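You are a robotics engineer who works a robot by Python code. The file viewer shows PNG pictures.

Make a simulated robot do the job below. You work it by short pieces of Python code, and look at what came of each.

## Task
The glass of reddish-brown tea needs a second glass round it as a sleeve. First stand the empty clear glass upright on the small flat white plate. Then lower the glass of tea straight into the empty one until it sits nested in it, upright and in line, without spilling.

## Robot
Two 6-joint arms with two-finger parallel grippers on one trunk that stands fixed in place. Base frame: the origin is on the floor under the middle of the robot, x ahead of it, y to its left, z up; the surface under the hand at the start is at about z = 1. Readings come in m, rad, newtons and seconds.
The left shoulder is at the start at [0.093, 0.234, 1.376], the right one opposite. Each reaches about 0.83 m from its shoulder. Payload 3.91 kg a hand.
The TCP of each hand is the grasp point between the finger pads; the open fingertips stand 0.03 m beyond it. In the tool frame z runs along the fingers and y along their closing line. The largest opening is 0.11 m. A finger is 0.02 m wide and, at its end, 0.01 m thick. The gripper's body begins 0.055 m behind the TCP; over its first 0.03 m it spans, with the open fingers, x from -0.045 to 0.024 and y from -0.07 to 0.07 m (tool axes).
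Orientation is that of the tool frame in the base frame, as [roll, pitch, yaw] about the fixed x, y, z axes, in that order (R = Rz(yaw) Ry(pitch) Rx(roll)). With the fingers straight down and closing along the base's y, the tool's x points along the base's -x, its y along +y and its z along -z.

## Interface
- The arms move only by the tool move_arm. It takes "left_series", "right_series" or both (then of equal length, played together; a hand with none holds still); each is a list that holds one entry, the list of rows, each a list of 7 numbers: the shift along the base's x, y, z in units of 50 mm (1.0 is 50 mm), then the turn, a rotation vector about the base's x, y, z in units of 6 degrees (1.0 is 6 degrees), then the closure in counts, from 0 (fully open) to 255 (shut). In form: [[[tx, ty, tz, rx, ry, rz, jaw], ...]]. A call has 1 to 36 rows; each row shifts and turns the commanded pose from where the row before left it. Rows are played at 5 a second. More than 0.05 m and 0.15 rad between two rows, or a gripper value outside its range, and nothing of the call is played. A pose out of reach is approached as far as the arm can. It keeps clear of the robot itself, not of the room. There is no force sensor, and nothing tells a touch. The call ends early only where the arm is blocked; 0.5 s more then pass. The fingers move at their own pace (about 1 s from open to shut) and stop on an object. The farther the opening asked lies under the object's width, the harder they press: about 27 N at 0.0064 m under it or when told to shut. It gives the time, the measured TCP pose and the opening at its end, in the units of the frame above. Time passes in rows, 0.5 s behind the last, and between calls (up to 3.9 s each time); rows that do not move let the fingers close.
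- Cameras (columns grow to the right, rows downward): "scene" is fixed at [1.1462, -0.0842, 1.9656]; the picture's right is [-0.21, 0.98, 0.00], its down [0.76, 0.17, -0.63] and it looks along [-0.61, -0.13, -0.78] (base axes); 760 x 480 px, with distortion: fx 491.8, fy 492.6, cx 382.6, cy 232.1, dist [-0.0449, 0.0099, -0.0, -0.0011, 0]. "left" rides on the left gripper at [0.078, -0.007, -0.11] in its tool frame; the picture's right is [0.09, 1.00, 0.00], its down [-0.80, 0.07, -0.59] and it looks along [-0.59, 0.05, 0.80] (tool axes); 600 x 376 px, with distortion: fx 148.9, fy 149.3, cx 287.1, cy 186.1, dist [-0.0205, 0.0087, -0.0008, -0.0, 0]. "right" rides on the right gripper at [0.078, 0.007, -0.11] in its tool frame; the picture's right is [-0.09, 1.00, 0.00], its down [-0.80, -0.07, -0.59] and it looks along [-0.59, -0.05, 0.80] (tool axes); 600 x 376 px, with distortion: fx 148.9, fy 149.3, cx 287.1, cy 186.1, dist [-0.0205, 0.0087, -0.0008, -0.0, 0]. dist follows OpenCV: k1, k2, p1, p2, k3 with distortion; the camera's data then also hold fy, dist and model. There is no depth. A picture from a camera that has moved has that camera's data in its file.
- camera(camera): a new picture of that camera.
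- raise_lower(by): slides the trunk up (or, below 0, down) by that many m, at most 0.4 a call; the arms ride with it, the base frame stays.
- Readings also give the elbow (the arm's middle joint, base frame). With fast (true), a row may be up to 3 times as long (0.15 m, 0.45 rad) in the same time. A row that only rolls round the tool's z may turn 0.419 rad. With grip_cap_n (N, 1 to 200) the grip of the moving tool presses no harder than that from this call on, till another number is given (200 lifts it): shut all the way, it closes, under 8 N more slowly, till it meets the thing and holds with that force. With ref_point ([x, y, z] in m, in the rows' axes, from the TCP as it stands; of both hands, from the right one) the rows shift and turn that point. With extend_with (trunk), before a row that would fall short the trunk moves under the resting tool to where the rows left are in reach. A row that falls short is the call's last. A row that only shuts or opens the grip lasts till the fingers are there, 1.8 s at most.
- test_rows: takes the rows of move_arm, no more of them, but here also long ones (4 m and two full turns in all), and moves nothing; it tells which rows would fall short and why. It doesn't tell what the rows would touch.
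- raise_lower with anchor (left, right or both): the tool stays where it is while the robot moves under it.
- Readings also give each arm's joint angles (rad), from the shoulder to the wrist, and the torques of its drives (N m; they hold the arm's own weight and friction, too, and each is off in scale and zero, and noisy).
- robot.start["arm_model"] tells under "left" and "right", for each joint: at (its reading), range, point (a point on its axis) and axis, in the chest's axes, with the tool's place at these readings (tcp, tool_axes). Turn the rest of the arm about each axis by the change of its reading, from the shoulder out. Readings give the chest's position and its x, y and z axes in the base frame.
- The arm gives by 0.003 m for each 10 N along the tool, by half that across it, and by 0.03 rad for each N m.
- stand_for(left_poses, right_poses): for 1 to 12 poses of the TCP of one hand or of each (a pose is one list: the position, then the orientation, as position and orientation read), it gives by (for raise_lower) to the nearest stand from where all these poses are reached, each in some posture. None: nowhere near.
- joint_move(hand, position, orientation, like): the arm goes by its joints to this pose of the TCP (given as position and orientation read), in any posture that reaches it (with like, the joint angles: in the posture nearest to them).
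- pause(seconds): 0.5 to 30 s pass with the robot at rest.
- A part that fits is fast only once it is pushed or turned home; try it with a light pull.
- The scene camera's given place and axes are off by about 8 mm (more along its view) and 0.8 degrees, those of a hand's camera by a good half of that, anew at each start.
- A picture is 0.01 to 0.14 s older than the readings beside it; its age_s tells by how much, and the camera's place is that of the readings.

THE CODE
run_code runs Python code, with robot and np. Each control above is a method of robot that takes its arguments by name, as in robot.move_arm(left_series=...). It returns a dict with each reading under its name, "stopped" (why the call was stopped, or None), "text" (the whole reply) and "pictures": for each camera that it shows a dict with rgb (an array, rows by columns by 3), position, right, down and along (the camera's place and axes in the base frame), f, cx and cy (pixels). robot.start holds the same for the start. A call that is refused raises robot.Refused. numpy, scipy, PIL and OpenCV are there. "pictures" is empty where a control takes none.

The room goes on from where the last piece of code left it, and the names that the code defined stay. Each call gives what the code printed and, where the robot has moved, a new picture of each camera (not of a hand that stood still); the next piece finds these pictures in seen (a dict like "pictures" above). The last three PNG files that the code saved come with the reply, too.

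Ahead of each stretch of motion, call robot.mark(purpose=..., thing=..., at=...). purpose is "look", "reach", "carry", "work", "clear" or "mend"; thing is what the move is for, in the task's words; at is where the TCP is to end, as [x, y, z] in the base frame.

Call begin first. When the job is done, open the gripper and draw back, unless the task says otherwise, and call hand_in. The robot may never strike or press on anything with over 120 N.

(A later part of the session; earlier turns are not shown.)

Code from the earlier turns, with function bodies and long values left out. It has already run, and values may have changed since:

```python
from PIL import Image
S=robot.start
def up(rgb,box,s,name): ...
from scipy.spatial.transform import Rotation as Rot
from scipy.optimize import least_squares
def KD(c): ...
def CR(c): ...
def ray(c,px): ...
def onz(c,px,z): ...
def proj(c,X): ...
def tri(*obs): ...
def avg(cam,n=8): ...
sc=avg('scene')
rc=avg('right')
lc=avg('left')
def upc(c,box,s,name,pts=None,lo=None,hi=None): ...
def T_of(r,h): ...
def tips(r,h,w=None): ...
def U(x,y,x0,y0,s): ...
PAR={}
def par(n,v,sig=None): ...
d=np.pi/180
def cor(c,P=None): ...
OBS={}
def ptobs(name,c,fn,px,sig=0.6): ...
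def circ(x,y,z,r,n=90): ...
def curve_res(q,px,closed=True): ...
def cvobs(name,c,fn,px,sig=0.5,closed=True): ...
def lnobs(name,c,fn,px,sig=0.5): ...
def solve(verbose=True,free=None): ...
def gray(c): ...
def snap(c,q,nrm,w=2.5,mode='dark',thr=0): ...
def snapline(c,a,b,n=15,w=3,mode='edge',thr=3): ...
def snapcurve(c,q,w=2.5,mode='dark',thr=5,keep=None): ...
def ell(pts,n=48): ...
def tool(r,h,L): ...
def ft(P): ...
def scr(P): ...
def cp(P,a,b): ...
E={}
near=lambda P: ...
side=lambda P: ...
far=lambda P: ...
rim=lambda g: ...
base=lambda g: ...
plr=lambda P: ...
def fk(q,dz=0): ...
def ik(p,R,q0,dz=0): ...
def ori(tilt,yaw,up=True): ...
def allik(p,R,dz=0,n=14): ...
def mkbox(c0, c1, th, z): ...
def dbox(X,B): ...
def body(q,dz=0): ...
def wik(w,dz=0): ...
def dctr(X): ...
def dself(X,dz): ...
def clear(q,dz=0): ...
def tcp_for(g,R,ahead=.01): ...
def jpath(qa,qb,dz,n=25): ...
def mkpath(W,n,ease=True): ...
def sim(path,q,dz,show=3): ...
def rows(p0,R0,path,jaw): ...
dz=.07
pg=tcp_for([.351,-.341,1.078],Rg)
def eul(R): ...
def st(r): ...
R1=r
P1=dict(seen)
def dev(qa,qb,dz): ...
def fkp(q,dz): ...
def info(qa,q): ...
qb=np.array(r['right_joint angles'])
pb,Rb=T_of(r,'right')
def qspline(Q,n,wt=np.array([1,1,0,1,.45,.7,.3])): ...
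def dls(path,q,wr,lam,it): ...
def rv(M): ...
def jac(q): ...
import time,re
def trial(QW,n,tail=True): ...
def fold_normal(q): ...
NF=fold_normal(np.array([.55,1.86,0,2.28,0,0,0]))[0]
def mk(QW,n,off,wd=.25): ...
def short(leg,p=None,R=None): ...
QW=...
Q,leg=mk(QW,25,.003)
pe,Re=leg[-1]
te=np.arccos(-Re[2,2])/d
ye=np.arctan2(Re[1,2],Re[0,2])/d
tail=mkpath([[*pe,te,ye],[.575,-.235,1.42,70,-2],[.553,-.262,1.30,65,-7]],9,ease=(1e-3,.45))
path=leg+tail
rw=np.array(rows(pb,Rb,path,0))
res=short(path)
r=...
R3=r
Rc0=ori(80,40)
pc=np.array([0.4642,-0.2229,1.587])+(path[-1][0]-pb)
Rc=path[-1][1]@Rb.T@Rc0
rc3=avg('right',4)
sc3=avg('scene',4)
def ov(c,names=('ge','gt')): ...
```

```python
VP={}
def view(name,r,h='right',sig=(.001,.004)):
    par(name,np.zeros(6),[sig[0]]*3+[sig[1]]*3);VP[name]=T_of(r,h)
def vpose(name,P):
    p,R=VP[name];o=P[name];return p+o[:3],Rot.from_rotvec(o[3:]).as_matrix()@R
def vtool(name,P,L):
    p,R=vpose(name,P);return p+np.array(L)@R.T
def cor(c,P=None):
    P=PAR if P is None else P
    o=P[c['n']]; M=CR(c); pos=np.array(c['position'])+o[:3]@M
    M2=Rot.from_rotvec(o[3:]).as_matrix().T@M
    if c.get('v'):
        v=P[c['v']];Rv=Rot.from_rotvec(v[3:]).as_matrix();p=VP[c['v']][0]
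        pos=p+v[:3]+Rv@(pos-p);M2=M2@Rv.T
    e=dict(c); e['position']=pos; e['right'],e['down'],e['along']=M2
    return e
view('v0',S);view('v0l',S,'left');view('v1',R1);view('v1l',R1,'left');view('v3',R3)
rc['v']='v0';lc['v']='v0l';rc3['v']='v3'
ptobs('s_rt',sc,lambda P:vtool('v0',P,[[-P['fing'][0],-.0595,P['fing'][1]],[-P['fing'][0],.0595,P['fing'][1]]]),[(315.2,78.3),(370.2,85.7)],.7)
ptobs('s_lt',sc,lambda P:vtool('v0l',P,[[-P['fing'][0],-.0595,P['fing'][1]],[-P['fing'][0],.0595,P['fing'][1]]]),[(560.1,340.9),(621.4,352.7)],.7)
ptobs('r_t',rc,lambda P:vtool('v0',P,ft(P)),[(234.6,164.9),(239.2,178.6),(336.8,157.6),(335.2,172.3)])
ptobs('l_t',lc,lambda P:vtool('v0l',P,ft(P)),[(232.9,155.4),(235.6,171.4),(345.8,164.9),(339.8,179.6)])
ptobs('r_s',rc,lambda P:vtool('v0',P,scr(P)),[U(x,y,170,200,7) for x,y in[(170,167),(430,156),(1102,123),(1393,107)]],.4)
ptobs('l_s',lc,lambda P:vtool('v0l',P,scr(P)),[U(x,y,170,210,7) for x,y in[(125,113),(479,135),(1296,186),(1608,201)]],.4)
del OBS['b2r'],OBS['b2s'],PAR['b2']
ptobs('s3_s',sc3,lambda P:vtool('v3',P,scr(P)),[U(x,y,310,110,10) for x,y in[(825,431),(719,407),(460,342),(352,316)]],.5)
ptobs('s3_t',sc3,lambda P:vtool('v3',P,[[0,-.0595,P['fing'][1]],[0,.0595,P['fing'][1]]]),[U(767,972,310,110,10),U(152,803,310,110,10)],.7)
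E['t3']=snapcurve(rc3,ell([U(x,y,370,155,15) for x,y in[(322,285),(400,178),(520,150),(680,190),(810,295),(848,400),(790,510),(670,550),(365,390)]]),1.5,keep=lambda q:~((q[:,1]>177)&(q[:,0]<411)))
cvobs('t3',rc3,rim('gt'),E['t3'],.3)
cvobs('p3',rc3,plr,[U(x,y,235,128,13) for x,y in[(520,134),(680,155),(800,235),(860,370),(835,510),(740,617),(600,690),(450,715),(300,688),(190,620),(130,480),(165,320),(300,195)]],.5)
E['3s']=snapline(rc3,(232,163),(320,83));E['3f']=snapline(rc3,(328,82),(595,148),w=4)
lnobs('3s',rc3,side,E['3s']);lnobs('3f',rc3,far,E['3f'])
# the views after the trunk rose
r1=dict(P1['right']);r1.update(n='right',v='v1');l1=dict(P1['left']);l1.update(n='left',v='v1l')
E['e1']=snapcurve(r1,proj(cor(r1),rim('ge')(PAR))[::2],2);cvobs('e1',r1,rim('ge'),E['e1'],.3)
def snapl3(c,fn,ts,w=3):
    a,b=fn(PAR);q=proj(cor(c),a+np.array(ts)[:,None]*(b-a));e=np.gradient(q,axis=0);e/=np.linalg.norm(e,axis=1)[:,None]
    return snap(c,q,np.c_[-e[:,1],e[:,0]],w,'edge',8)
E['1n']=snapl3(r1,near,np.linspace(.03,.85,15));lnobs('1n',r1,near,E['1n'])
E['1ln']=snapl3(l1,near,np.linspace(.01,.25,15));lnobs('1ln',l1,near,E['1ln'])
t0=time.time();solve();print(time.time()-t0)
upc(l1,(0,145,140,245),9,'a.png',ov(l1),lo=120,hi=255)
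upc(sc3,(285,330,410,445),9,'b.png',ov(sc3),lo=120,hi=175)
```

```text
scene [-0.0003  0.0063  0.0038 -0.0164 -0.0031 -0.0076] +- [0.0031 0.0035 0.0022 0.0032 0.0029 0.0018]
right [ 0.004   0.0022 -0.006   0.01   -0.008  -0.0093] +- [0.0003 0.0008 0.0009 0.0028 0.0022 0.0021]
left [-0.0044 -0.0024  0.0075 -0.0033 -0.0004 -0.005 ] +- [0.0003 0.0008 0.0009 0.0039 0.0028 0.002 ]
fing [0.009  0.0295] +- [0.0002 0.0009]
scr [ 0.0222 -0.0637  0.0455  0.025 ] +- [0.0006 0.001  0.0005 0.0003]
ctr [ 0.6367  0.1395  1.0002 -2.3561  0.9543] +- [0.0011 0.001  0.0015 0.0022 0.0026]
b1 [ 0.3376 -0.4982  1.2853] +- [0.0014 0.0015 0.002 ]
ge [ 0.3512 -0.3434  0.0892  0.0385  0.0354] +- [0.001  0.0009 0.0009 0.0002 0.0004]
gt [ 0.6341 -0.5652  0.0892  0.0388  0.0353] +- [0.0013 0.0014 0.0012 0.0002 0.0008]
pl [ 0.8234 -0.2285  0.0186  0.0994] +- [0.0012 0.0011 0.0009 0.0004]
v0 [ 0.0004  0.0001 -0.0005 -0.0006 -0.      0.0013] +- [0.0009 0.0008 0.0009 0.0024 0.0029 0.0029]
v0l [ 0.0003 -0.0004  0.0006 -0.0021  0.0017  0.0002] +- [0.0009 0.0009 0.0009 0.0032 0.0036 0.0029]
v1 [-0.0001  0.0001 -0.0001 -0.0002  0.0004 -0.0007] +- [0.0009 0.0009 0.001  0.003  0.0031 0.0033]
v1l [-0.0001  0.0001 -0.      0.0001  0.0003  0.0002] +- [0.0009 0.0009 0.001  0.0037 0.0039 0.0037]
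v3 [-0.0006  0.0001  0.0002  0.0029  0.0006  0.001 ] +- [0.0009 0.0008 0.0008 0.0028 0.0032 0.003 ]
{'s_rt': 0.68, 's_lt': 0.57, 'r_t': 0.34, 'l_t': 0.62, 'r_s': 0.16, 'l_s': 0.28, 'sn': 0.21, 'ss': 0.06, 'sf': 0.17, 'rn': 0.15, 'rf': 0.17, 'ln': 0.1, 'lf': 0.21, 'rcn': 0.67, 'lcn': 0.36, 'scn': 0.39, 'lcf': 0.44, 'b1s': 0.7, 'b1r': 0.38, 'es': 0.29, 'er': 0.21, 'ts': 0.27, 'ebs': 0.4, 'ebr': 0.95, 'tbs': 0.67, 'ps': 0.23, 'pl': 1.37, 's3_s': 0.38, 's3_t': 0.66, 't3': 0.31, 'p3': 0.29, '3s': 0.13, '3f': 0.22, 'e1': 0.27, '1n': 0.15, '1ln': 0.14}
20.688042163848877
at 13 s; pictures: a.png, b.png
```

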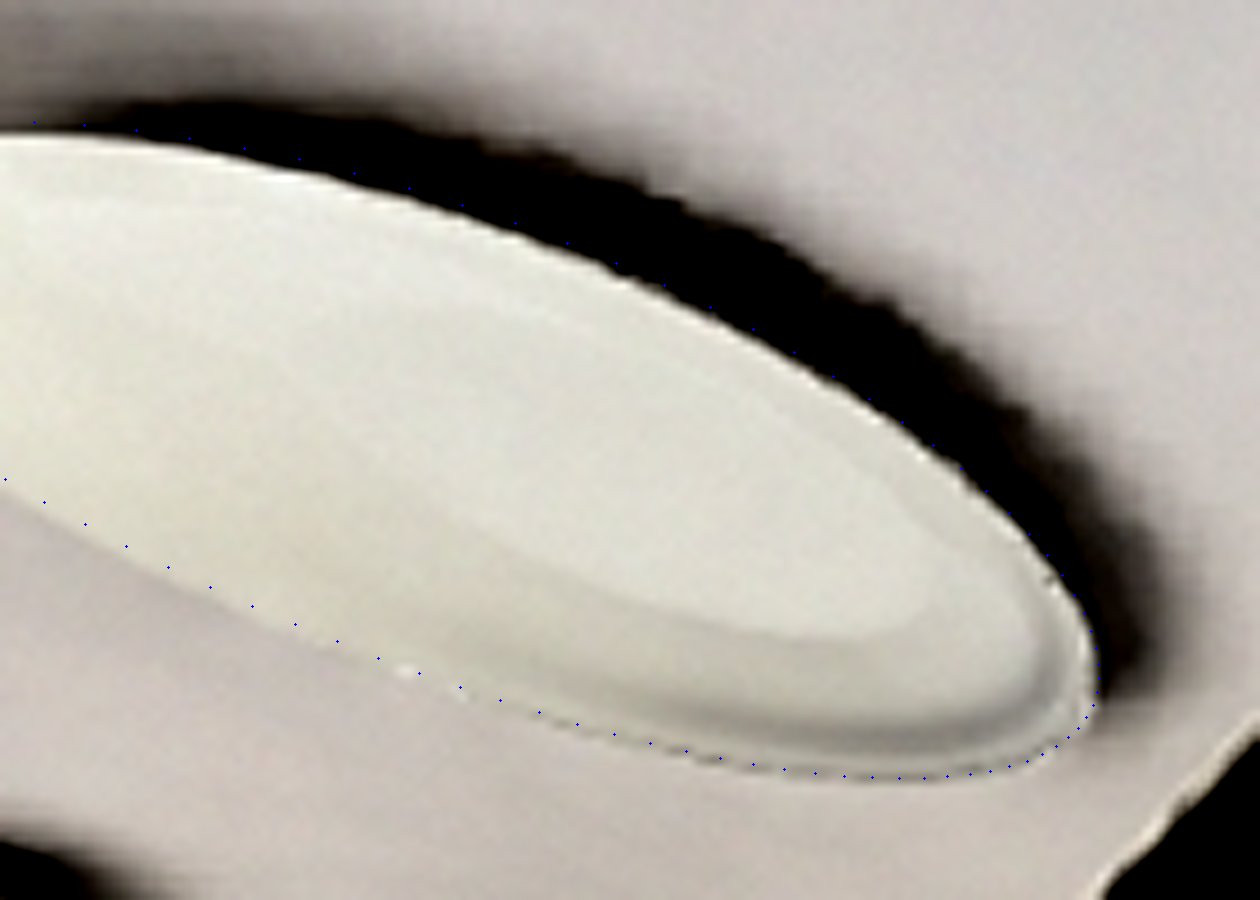

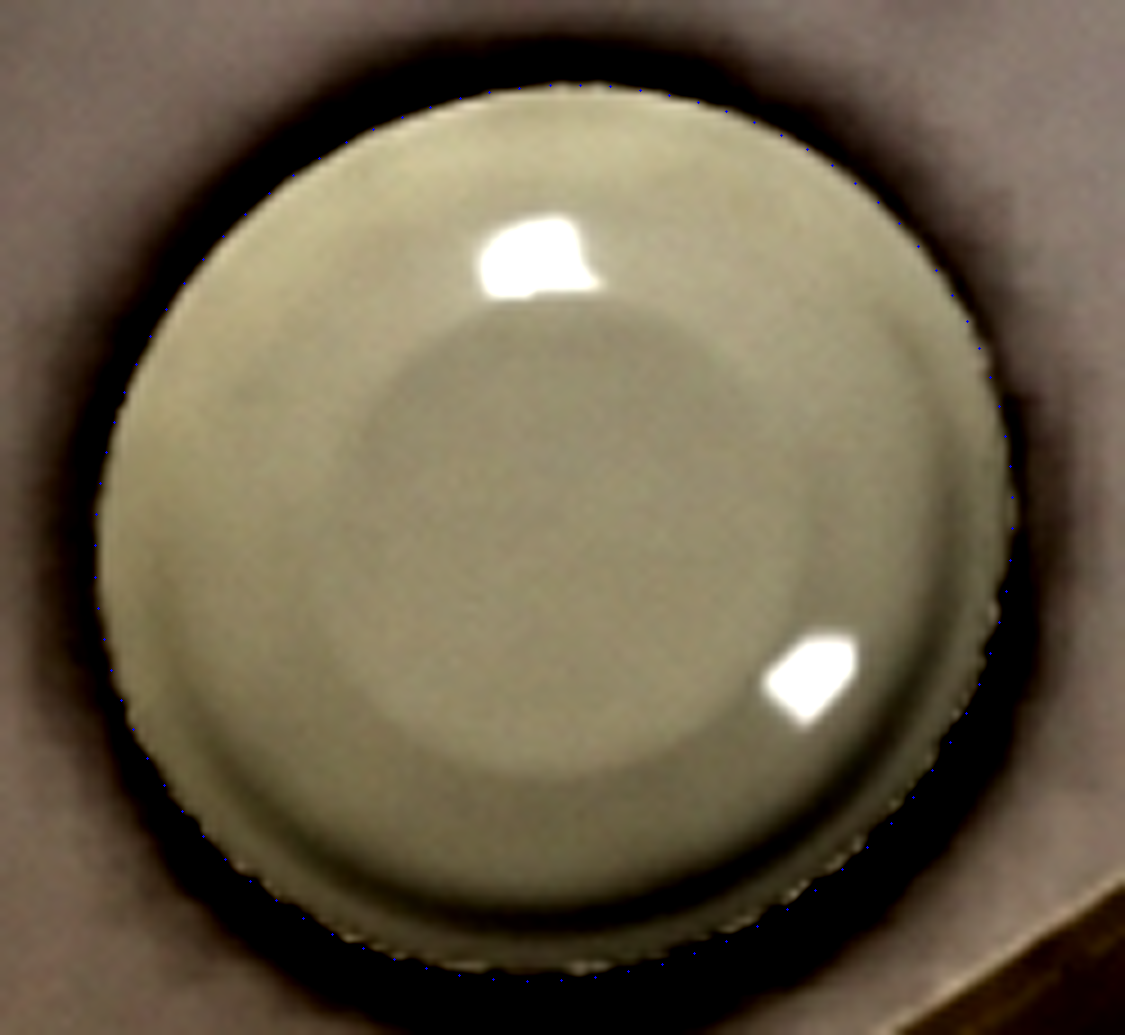

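```python
par('pf',[.008,.054])
plf=lambda P:circ(P['pl'][0],P['pl'][1],P['ctr'][2]+P['pf'][0],P['pf'][1],120)
cvobs('pfs',sc3,plf,[U(x,y,285,330,9) for x,y in[(545,297),(700,345),(795,450),(805,540),(770,660),(680,745),(550,778),(410,740),(325,630),(320,540),(365,420),(450,325)]],.7)
cvobs('pfl',l1,plf,[U(x,y,0,145,9) for x,y in[(930,600),(880,632),(820,638),(700,620),(560,570),(430,490)]],.7)
cvobs('pfr',rc3,plf,[U(x,y,235,128,13) for x,y in[(520,280),(400,305),(320,390),(310,470),(400,570),(470,583),(600,555),(675,460)]],.6)
cvobs('pl1',l1,plr,[U(x,y,0,145,9) for x,y in[(50,132),(300,172),(600,267),(850,390),(1050,565),(1097,690),(1030,765),(880,783),(650,750),(400,668),(100,540)]],.8)
solve(free=['pl','pf'])
dz=.07
def move(path,jaw,cap=None,check=True):
    global pc,Rc,r
    rw=np.array(rows(pc,Rc,path,jaw))
    assert np.linalg.norm(rw[:,:3],axis=1).max()<1 and np.linalg.norm(rw[:,3:6],axis=1).max()<1.43,(np.linalg.norm(rw[:,:3],axis=1).max(),np.linalg.norm(rw[:,3:6],axis=1).max())
    if check:
        t=robot.test_rows(right_series=[rw.tolist()])['text'];assert t.startswith('every row'),t
    kw={} if cap is None else {'grip_cap_n':cap}
    r=robot.move_arm(right_series=[rw.tolist()],**kw);pc,Rc=path[-1];st(r)
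    p,R=T_of(r,'right');print(' aim',pc,'off',p-pc,'turn off',rv(R@Rc.T));return r
def cur(): return [*pc,np.arccos(-Rc[2,2])/d,np.arctan2(Rc[1,2],Rc[0,2])/d]
Rg=ori(65,-10);ge=PAR['ge'];pg=tcp_for([ge[0],ge[1],1.0+ge[2]-.012],Rg,.01);print('grasp',pg)
path=mkpath([cur(),[.47,-.31,1.21,65,-10],[.39,-.345,1.155,65,-10],[.362,-.3453,1.128,65,-10]],12)
sim(path,np.array(r['right_joint angles']),dz,3)
robot.mark(purpose='reach',thing='empty clear glass',at=[float(a) for a in pg])
move(path,0);
```

```text
pl [ 0.824  -0.2281  0.0192  0.0993] +- [0.0003 0.0003 0.0004 0.0002]
pf [0.0057 0.0537] +- [0.0007 0.0004]
{'s_rt': 0.68, 's_lt': 0.57, 'r_t': 0.34, 'l_t': 0.62, 'r_s': 0.16, 'l_s': 0.28, 'sn': 0.21, 'ss': 0.06, 'sf': 0.17, 'rn': 0.15, 'rf': 0.17, 'ln': 0.1, 'lf': 0.21, 'rcn': 0.67, 'lcn': 0.36, 'scn': 0.39, 'lcf': 0.44, 'b1s': 0.7, 'b1r': 0.38, 'es': 0.29, 'er': 0.21, 'ts': 0.27, 'ebs': 0.4, 'ebr': 0.95, 'tbs': 0.67, 'ps': 0.26, 'pl': 1.52, 's3_s': 0.38, 's3_t': 0.66, 't3': 0.31, 'p3': 0.42, '3s': 0.13, '3f': 0.22, 'e1': 0.27, '1n': 0.15, '1ln': 0.14, 'pfs': 0.69, 'pfl': 0.83, 'pfr': 0.61, 'pl1': 0.45}
grasp [ 0.3423 -0.3418  1.0814]
2 [ 0.52  -0.282  1.261] e0.000 [ 0.21  0.22  0.    2.38 -0.05 -1.49 -2.87] [0.136 0.052 0.074] dq0.09
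5 [ 0.464 -0.313  1.205] e0.000 [-0.09  0.31  0.    2.44 -0.03 -1.25 -2.78] [0.118 0.064 0.093] dq0.10
8 [ 0.397 -0.344  1.161] e0.000 [-0.4   0.45  0.    2.45 -0.04 -0.95 -2.62] [0.082 0.124 0.119] dq0.11
11 [ 0.362 -0.345  1.128] e0.000 [-0.56  0.39  0.    2.41 -0.09 -0.75 -2.64] [0.093 0.116 0.102] dq0.03
max err 0.0000 min clear [0.0824 0.049  0.0736] max dq 0.11
stopped None t 15.7 p [0.3622, -0.3464, 1.1294] w 0.1101 
 q [-0.555, 0.391, 0.0, 2.405, -0.084, -0.747, -2.637] tau [-1.85, 4.28, 0.5, 6.19, -0.39, 0.71, -0.04] elbow [-0.0965, -0.357, 1.1606] chest [0.0044, -0.001, 1.4413]
 aim [ 0.362  -0.3453  1.128 ] off [ 0.0002 -0.0011  0.0014] turn off [0.0026 0.001  0.0036]
at 16 s; pictures: scene, right
```

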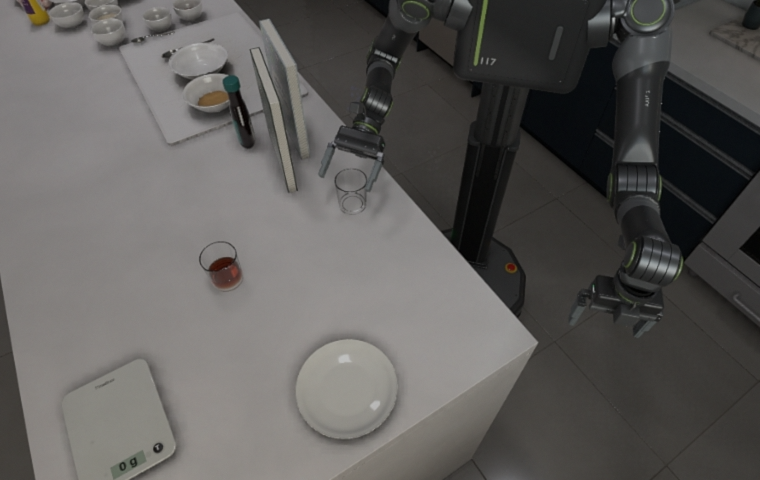

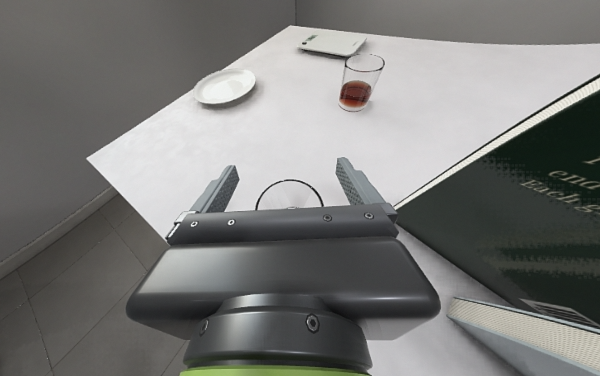

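```python
R4=r;view('v4',R4);rc4=avg('right',4);rc4.update(n='right',v='v4');sc4=avg('scene',4);sc4['n']='scene'
upc(rc4,(240,165,340,220),12,'a.png',ov(rc4))
upc(rc4,(328,45,395,120),14,'b.png',ov(rc4))
upc(sc4,(305,115,405,220),10,'c.png',[((255,0,0),proj(cor(sc4),tips(R4,'right'))),((255,255,0),proj(cor(sc4),vtool('v4',PAR,scr(PAR))))])
```

```text
at 16 s; pictures: a.png, b.png, c.png
```

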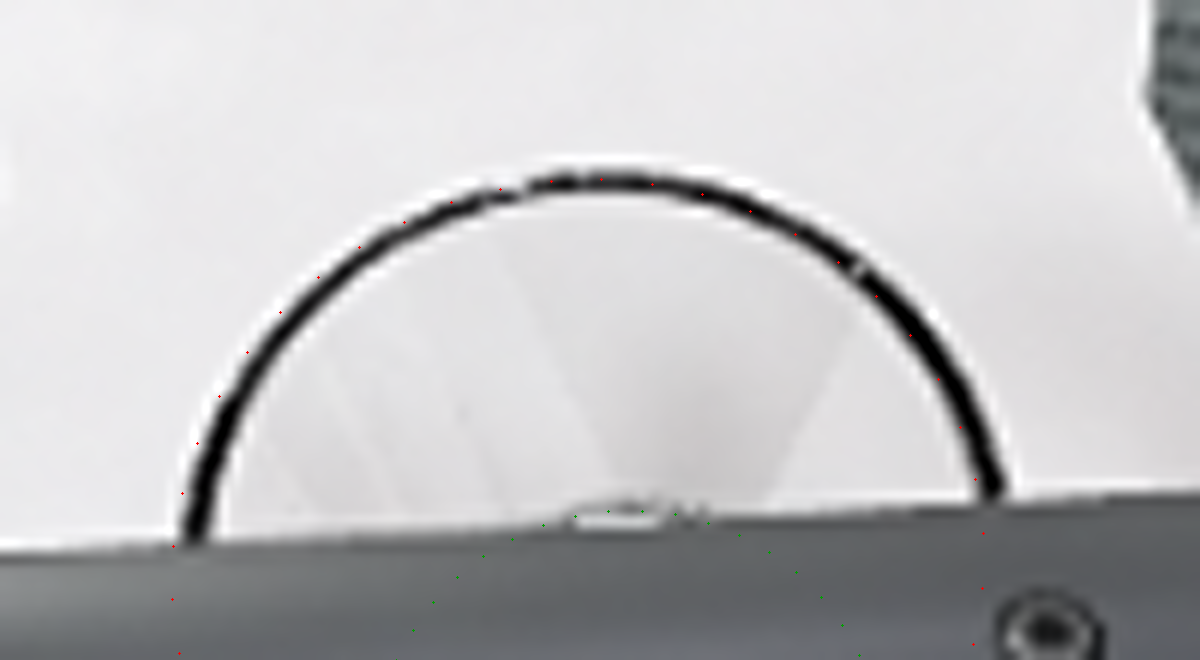

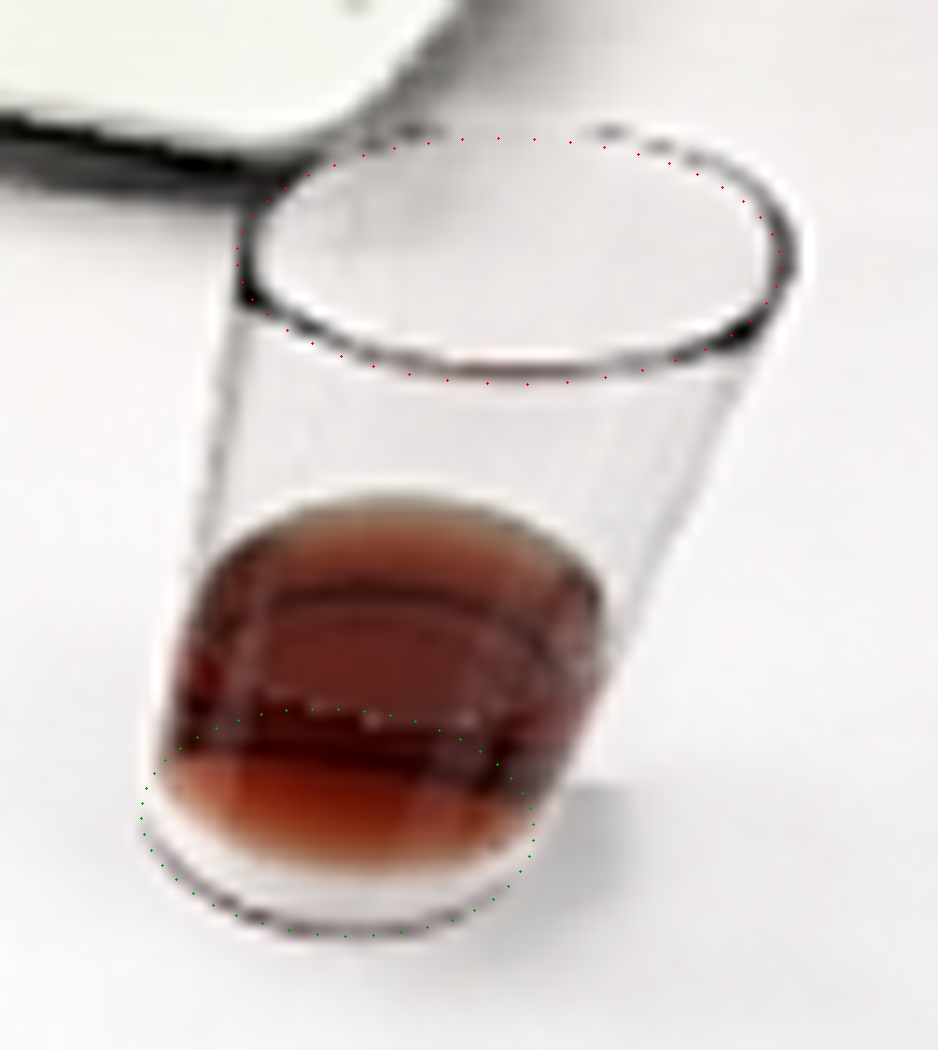

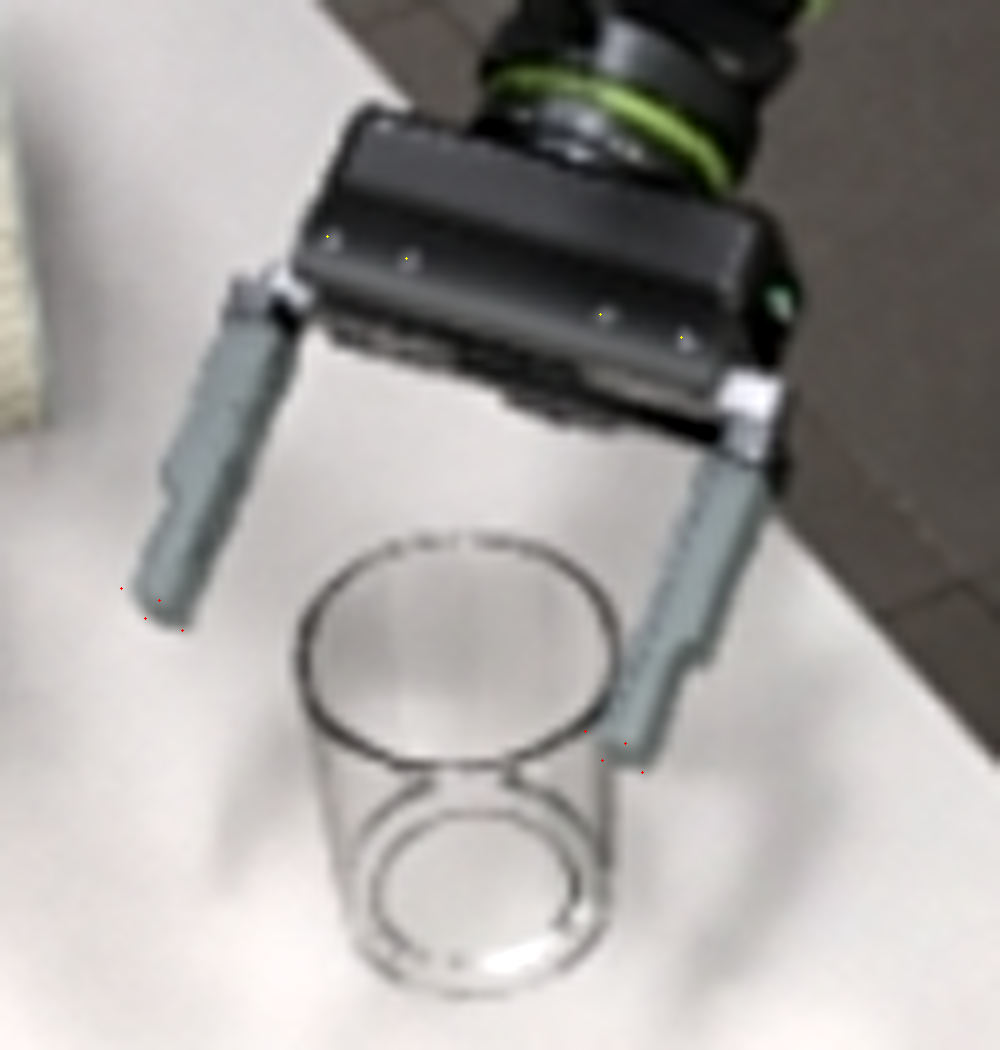

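```python
def bodyedge(q): return q[:,1]<210.3-(q[:,0]-250)*0.055-2
E['e4']=snapcurve(rc4,proj(cor(rc4),rim('ge')(PAR)),3,keep=bodyedge,thr=25);cvobs('e4',rc4,rim('ge'),E['e4'],.3)
E['t4']=snapcurve(rc4,proj(cor(rc4),rim('gt')(PAR))[::2],2,keep=lambda q:~((q[:,0]<358)&(q[:,1]<63)),thr=25);cvobs('t4',rc4,rim('gt'),E['t4'],.3)
cvobs('tb4',rc4,base('gt'),[U(x,y,328,45,14) for x,y in[(150,835),(185,880),(250,918),(350,932),(440,922),(490,900)]],.4)
ptobs('s4_s',sc4,lambda P:vtool('v4',P,scr(P)),[U(x,y,305,115,10) for x,y in[(689,341),(606,315),(411,261),(333,240)]],.5)
ptobs('s4_t',sc4,lambda P:vtool('v4',P,[[0,-.0595,P['fing'][1]],[0,.0595,P['fing'][1]]]),[U(631,755,305,115,10),U(162,610,305,115,10)],.7)
E['4s']=snapl3(rc4,side,np.r_[np.linspace(.02,.15,8),np.linspace(.55,.9,4)]);lnobs('4s',rc4,side,E['4s'])
E['4n']=snapl3(rc4,near,np.linspace(.02,.3,10));lnobs('4n',rc4,near,E['4n'])
E['4f']=snapl3(rc4,far,np.linspace(.45,1.2,10));lnobs('4f',rc4,far,E['4f'])
print([len(E[k]) for k in('e4','t4','4s','4n','4f')])
solve()
```

```text
[43, 31, 12, 10, 6]
scene [-0.0004  0.0071  0.0035 -0.0158 -0.0034 -0.008 ] +- [0.0029 0.0029 0.002  0.0026 0.0026 0.0016]
right [ 0.0041  0.0021 -0.006   0.0101 -0.0085 -0.0094] +- [0.0002 0.0007 0.0008 0.0024 0.0019 0.0019]
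left [-0.0045 -0.0025  0.0076 -0.0025 -0.0005 -0.0048] +- [0.0003 0.0007 0.0008 0.0035 0.0025 0.0019]
fing [0.009  0.0297] +- [0.0002 0.0008]
scr [ 0.022  -0.0634  0.0457  0.0251] +- [0.0005 0.0009 0.0003 0.0002]
ctr [ 0.6367  0.1393  0.9997 -2.3559  0.9548] +- [0.0011 0.0009 0.0012 0.002  0.0022]
b1 [ 0.3374 -0.4988  1.285 ] +- [0.0013 0.0014 0.0018]
ge [ 0.3509 -0.3439  0.0891  0.0385  0.0355] +- [0.0008 0.0007 0.0008 0.0002 0.0004]
gt [ 0.6348 -0.5652  0.0902  0.0388  0.035 ] +- [0.0011 0.0011 0.0007 0.0002 0.0006]
pl [ 0.824  -0.2283  0.0193  0.0993] +- [0.001  0.0009 0.0008 0.0003]
v0 [ 0.0003 -0.0003 -0.0006 -0.0005  0.0002  0.0013] +- [0.0008 0.0007 0.0008 0.0023 0.0028 0.0029]
v0l [ 0.0002 -0.0002  0.0007 -0.0029  0.0017  0.0009] +- [0.0009 0.0008 0.0009 0.0031 0.0035 0.0027]
v1 [-0.0002 -0.     -0.0002 -0.0008  0.0007 -0.0006] +- [0.0009 0.0009 0.001  0.0029 0.003  0.0033]
v1l [-0.0001 -0.0002 -0.0002  0.0003  0.0013 -0.001 ] +- [0.0009 0.0008 0.0009 0.0028 0.0036 0.0029]
v3 [-0.0005 -0.0002  0.0004  0.0019  0.0017  0.0026] +- [0.0008 0.0007 0.0008 0.0024 0.0029 0.0026]
pf [0.0055 0.0535] +- [0.0011 0.0005]
v4 [ 0.0001  0.001  -0.      0.0011  0.0001 -0.0005] +- [0.0007 0.0007 0.0007 0.0024 0.0027 0.0023]
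{'s_rt': 0.62, 's_lt': 0.57, 'r_t': 0.38, 'l_t': 0.69, 'r_s': 0.17, 'l_s': 0.29, 'sn': 0.2, 'ss': 0.05, 'sf': 0.15, 'rn': 0.18, 'rf': 0.16, 'ln': 0.12, 'lf': 0.12, 'rcn': 0.78, 'lcn': 0.32, 'scn': 0.35, 'lcf': 0.32, 'b1s': 0.72, 'b1r': 0.42, 'es': 0.3, 'er': 0.2, 'ts': 0.27, 'ebs': 0.37, 'ebr': 0.95, 'tbs': 0.89, 'ps': 0.24, 'pl': 1.42, 's3_s': 0.36, 's3_t': 0.66, 't3': 0.31, 'p3': 0.35, '3s': 0.1, '3f': 0.12, 'e1': 0.27, '1n': 0.16, '1ln': 0.19, 'pfs': 0.71, 'pfl': 0.6, 'pfr': 0.63, 'pl1': 0.3, 'e4': 0.2, 't4': 0.45, 'tb4': 0.22, 's4_s': 0.27, 's4_t': 1.01, '4s': 0.15, '4n': 0.11, '4f': 0.25}
at 16 s; pictures: none, as the robot has not moved
```

```python
ge=PAR['ge'];pg=tcp_for([ge[0],ge[1],PAR['ctr'][2]+.0895-.0115],Rg,.012);print(pg)
path=mkpath([cur(),[pg[0]+.006,pg[1]-.001,1.106,65,-10],[*pg,65,-10]],5)
robot.mark(purpose='reach',thing='empty clear glass',at=[float(a) for a in pg])
move(path,28,cap=20);
R5=r;view('v5',R5);rc5=avg('right',3);rc5.update(n='right',v='v5')
upc(rc5,(210,120,370,225),8,'a.png',ov(rc5)+[((255,255,0),proj(cor(rc5),tips(R5,'right')))])
def fitrim(c,r0,x0,keep,w=3,thr=25,zfix=None):
    """rim circle (level) in the base frame from one hand picture, radius known"""
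    x=np.array(x0,float);e=cor(c)
    for it in range(3):
        px=snapcurve(c,proj(e,circ(*x,r0,120)),w,keep=keep,thr=thr)
        f=(lambda v:curve_res(proj(e,circ(*v,r0,240)),px)) if zfix is None else (lambda v:curve_res(proj(e,circ(v[0],v[1],zfix,r0,240)),px))
        s=least_squares(f,x,x_scale=.01,loss='soft_l1',f_scale=.3);x=s.x;w=2
    return x,len(px),np.sqrt(np.mean(s.fun**2)),px
x,n,rms,px=fitrim(rc5,.0386,[ge[0],ge[1],1.089],lambda q:bodyedge(q))
p5,R5m=vpose('v5',PAR);print(x,n,rms,'in tool',R5m.T@(x-p5))
```

```text
[ 0.3402 -0.342   1.0828]
stopped None t 17.0 p [0.3394, -0.3431, 1.084] w 0.0981 
 q [-0.642, 0.291, 0.0, 2.292, -0.099, -0.546, -2.716] tau [-3.5, 3.63, 0.31, 6.92, -0.25, 0.72, -0.04] elbow [-0.123, -0.3228, 1.1657] chest [0.0042, -0.0006, 1.4413]
 aim [ 0.3402 -0.342   1.0828] off [-0.0008 -0.0011  0.0012] turn off [0.0012 0.0003 0.0039]
[ 0.3505 -0.3445  1.0895] 106 0.3977552009457549 in tool [ 0.0098 -0.0005  0.0078]
at 17 s; pictures: scene, right, a.png
```

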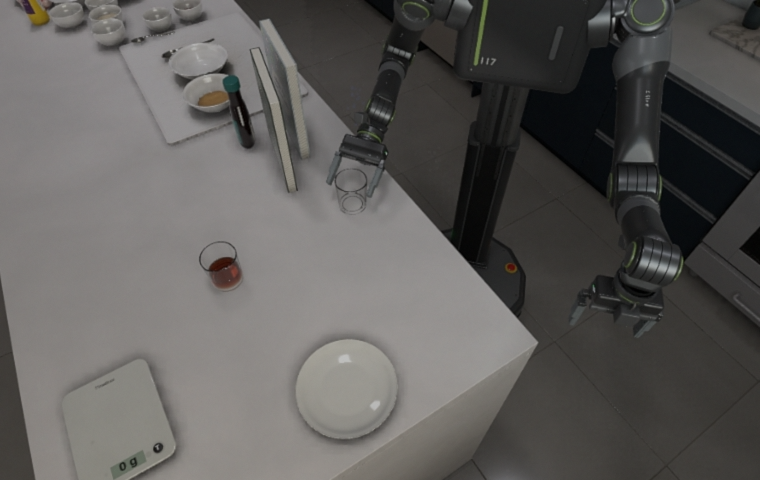

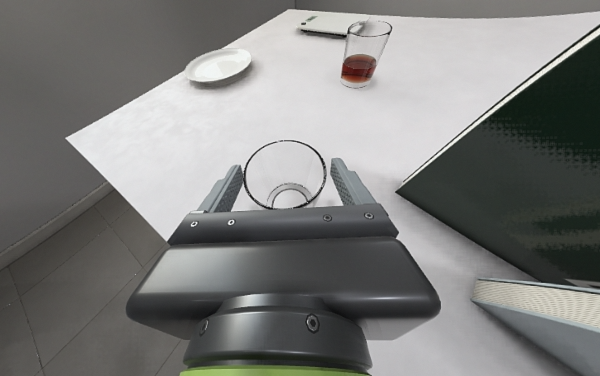

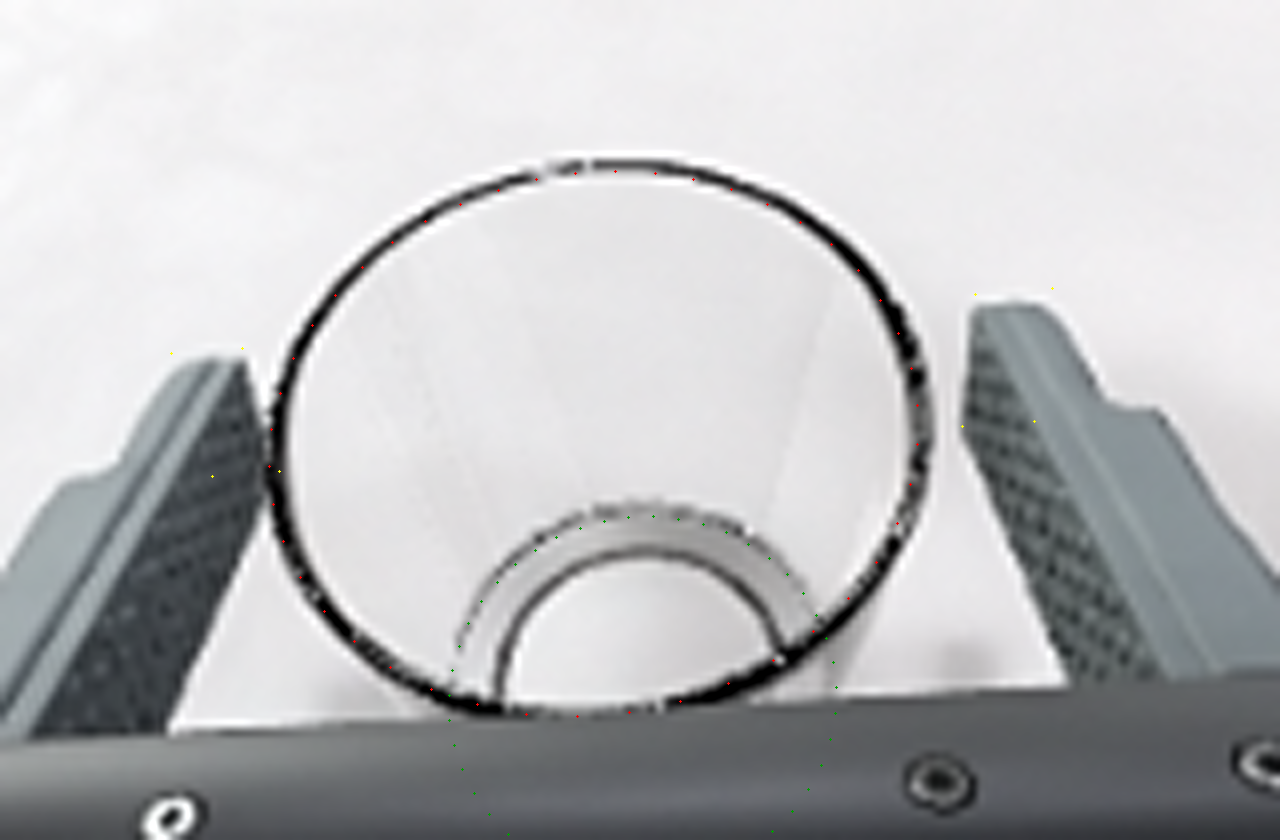

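```python
robot.mark(purpose='reach',thing='empty clear glass',at=[float(a) for a in pg])
move([(pc,Rc)],255,cap=20,check=False);
R6=r;view('v6',R6);rc6=avg('right',3);rc6.update(n='right',v='v6')
x,n,rms,px=fitrim(rc6,.0386,[ge[0],ge[1],1.089],lambda q:bodyedge(q))
p6,R6m=vpose('v6',PAR);print(x,n,rms,'in tool',R6m.T@(x-p6))
upc(rc6,(210,120,370,225),8,'a.png',[((255,0,0),px)]);
```

```text
stopped None t 19.4 p [0.3389, -0.3432, 1.084] w 0.0789 
 q [-0.644, 0.29, 0.0, 2.292, -0.103, -0.543, -2.716] tau [-3.0, 2.44, 0.44, 6.92, -0.25, 0.97, 0.01] elbow [-0.123, -0.319, 1.1648] chest [0.0042, -0.001, 1.4413]
 aim [ 0.3402 -0.342   1.0828] off [-0.0013 -0.0012  0.0012] turn off [0.0003 0.0004 0.0051]
[ 0.3489 -0.3463  1.09  ] 107 0.38824754244069304 in tool [0.0098 0.0014 0.0069]
at 19 s; pictures: scene, right, a.png
```

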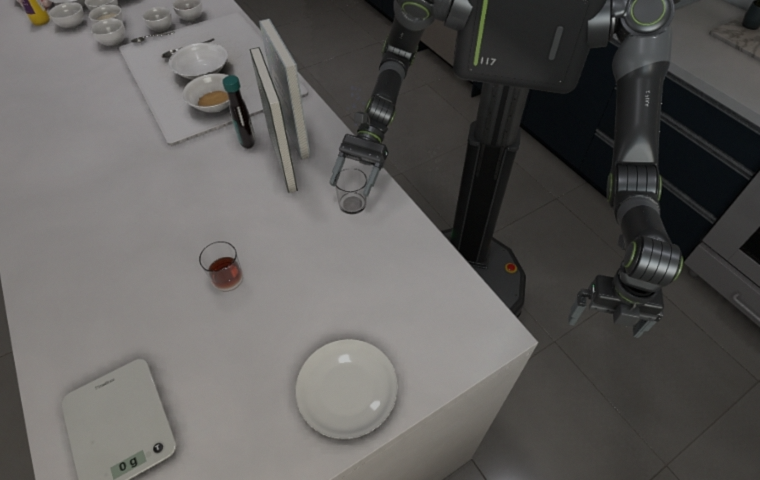

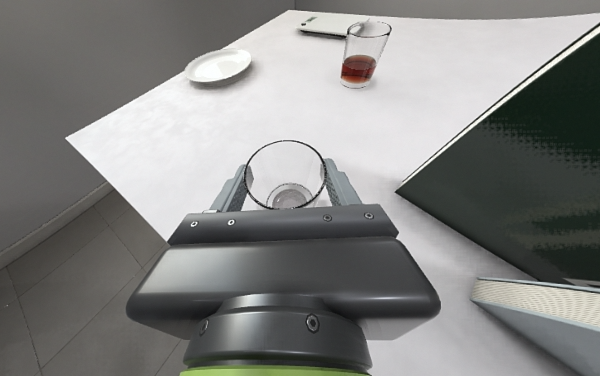

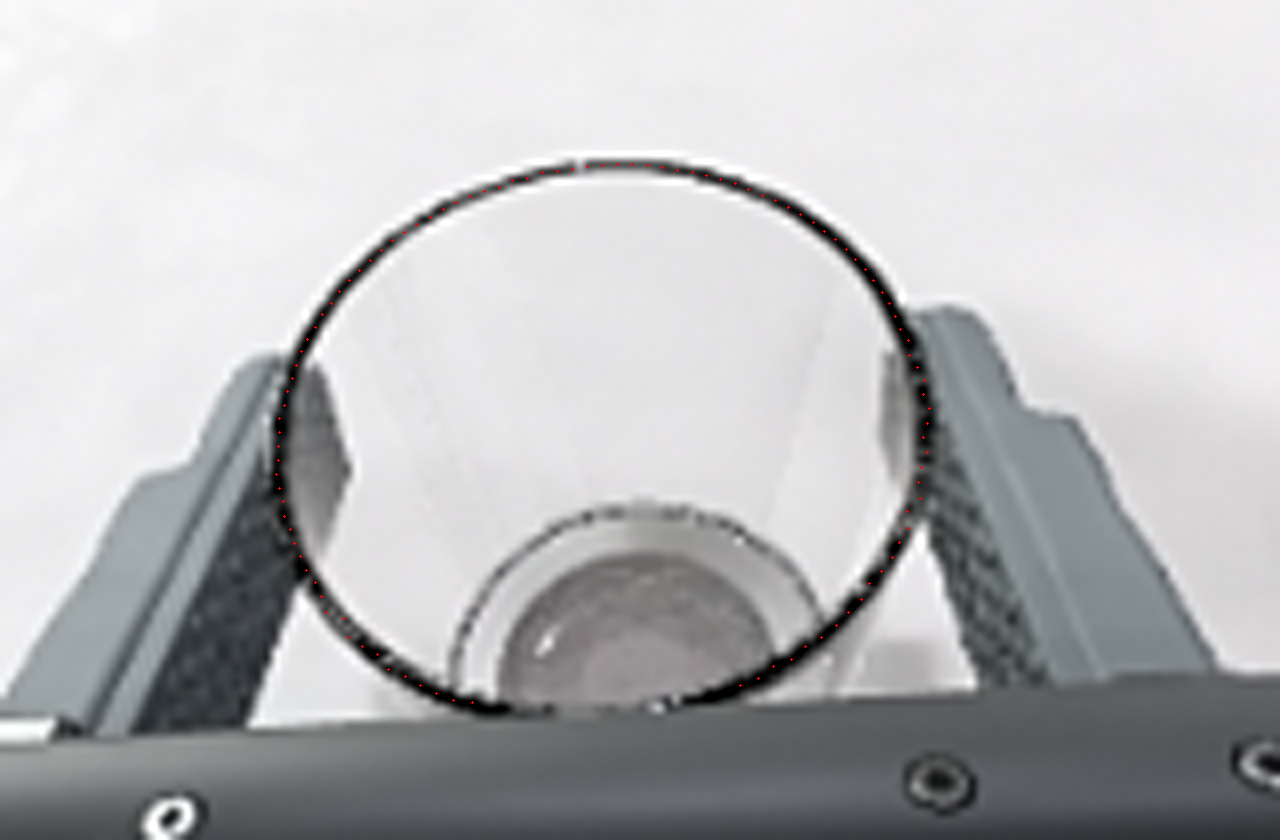

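```python
GE_T=R6m.T@(x-p6)
pl=PAR['pl'];zf=PAR['pf'][0]
off=Rg@GE_T
pp=np.array([pl[0]-off[0],pl[1]-off[1],pg[2]+zf]);print('place',pp)
path=mkpath([cur(),[.352,-.342,1.108,65,-10],[.41,-.325,1.16,65,-10],[.52,-.285,1.215,65,-10],[.68,-.245,1.20,65,-10],[.785,-.228,1.15,65,-10],[pp[0]-.003,pp[1],1.118,65,-10],[pp[0],pp[1],pp[2]+.010,65,-10]],20)
sim(path,np.array(r['right_joint angles']),dz,2)
robot.mark(purpose='carry',thing='empty clear glass',at=[float(a) for a in pp])
move(path,255);
```

```text
place [ 0.814  -0.2252  1.0883]
1 [ 0.349 -0.342  1.103] e0.000 [-0.61  0.32  0.    2.35 -0.1  -0.64 -2.7 ] [0.1   0.092 0.086] dq0.07
3 [ 0.388 -0.332  1.145] e0.000 [-0.45  0.33  0.    2.43 -0.06 -0.89 -2.72] [0.096 0.133 0.094] dq0.14
5 [ 0.446 -0.312  1.185] e0.000 [-0.18  0.27  0.    2.44 -0.05 -1.15 -2.81] [0.115 0.085 0.084] dq0.13
7 [ 0.508 -0.289  1.214] e0.000 [ 0.06  0.17  0.    2.34 -0.09 -1.3  -2.89] [0.158 0.054 0.063] dq0.12
9 [ 0.578 -0.269  1.213] e0.000 [ 0.23  0.09  0.    2.12 -0.16 -1.24 -2.91] [0.178 0.053 0.047] dq0.12
11 [ 0.649 -0.251  1.205] e0.000 [ 0.39  0.07  0.    1.86 -0.2  -1.13 -2.88] [0.191 0.065 0.052] dq0.14
13 [ 0.719 -0.238  1.189] e0.000 [ 0.54  0.07  0.    1.55 -0.24 -0.98 -2.8 ] [0.199 0.091 0.067] dq0.16
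15 [ 0.779 -0.229  1.155] e0.000 [ 0.67  0.07  0.    1.18 -0.31 -0.77 -2.69] [0.2   0.121 0.084] dq0.19
17 [ 0.811 -0.225  1.117] e0.000 [ 0.78  0.07  0.    0.86 -0.42 -0.56 -2.54] [0.205 0.105 0.096] dq0.14
19 [ 0.814 -0.225  1.098] e0.000 [ 0.79  0.07  0.    0.77 -0.48 -0.5  -2.47] [0.207 0.087 0.098] dq0.02
max err 0.0000 min clear [0.0958 0.0515 0.0475] max dq 0.19
stopped None t 24.0 p [0.8145, -0.2241, 1.0976] w 0.0 
 q [0.794, 0.068, 0.0, 0.773, -0.478, -0.499, -2.473] tau [18.38, 2.9, 0.36, 7.0, -0.33, 0.62, -0.02] elbow [0.3486, -0.229, 1.2105] chest [0.0074, 0.0006, 1.4404]
 aim [ 0.814  -0.2252  1.0983] off [ 0.0005  0.0011 -0.0007] turn off [-0.0022  0.0039 -0.0014]
at 24 s; pictures: scene, right
```

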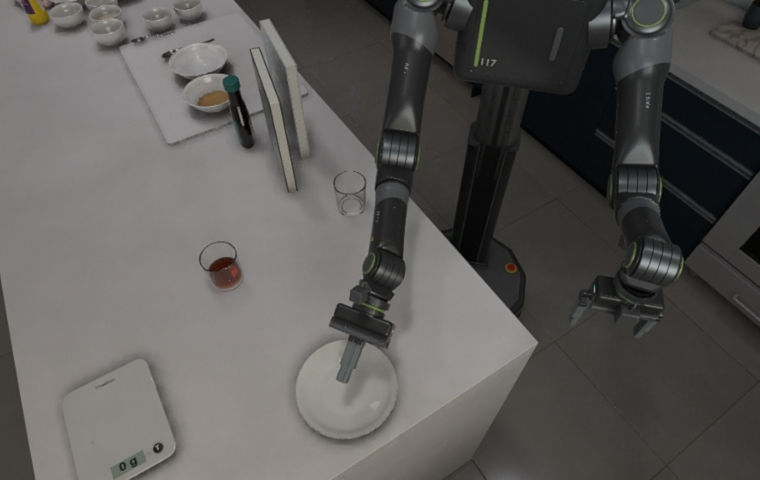

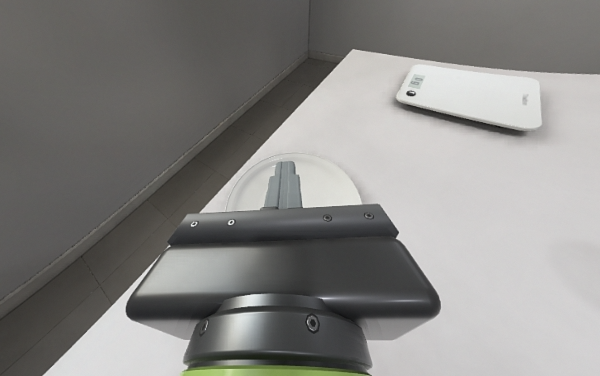

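```python
R7=r;view('v7',R7);rc7=avg('right',3);rc7.update(n='right',v='v7');sc7=avg('scene',6);sc7['n']='scene'
ZR=PAR['ctr'][2]+PAR['ge'][2]
xa=fitrim(sc3,.0385,[ge[0],ge[1],ZR],None,2,8,ZR);print('before',xa[:3])
x0=onz(cor(sc7),[(349.8,182.3)],ZR)[0]
xb=fitrim(sc7,.0385,x0,None,2,8,ZR);print('now',xb[:3])
a=upc(sc7,(320,160,385,225),10,None,[((255,0,0),proj(cor(sc7),circ(*xb[0][:2],ZR,.0385,40))),((0,160,0),proj(cor(sc7),circ(*xb[0][:2],1.001,.035,40)))])
b=upc(dict(rgb=R6['pictures']['scene']['rgb']) if 'scene' in R6['pictures'] else sc4,(320,160,385,225),10,None)
Image.fromarray(np.hstack([a,b])).save('a.png')
upc(rc7,(215,140,375,225),8,'b.png',ov(rc7)+[((255,0,255),proj(cor(rc7),plf(PAR)[::2])),((255,255,0),proj(cor(rc7),tips(R7,'right')))])
print(R6['text'])
```

```text
before (array([ 0.3507, -0.344 ,  1.0889]), 119, np.float64(0.2050783247096434))
now (array([ 0.3592, -0.3446,  1.0889]), 114, np.float64(0.2111842028073312))
time_s: 19.4
left_position: [0.641, 0.235, 1.1477]
left_orientation: [3.14, -0.001, 3.141]
left_grip_width: 0.11
left_joint angles: [0.852, 0.197, 0.0, 1.182, 0.236, -2.012, 0.143]
left_joint torques: [18.72, 3.07, -0.6, 4.89, 0.01, -0.26, -0.02]
left_elbow: [0.3687, 0.2721, 1.2341]
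right_position: [0.3389, -0.3432, 1.084]
right_orientation: [-3.141, -1.134, -0.17]
right_grip_width: 0.0789
right_joint angles: [-0.644, 0.29, 0.0, 2.292, -0.103, -0.543, -2.716]
right_joint torques: [-3.0, 2.44, 0.44, 6.92, -0.25, 0.97, 0.01]
right_elbow: [-0.123, -0.319, 1.1648]
right joints allow a turn about the tool's z of: [5.585, -0.175]
trunk travel left (down, up): [-0.935, 0.005]
chest position: [0.0042, -0.001, 1.4413]
chest axes: [[1.0, 0.0, -0.0029], [0.0, 1.0, 0.0006], [0.0029, -0.0006, 1.0]]
at 24 s; pictures: a.png, b.png
```

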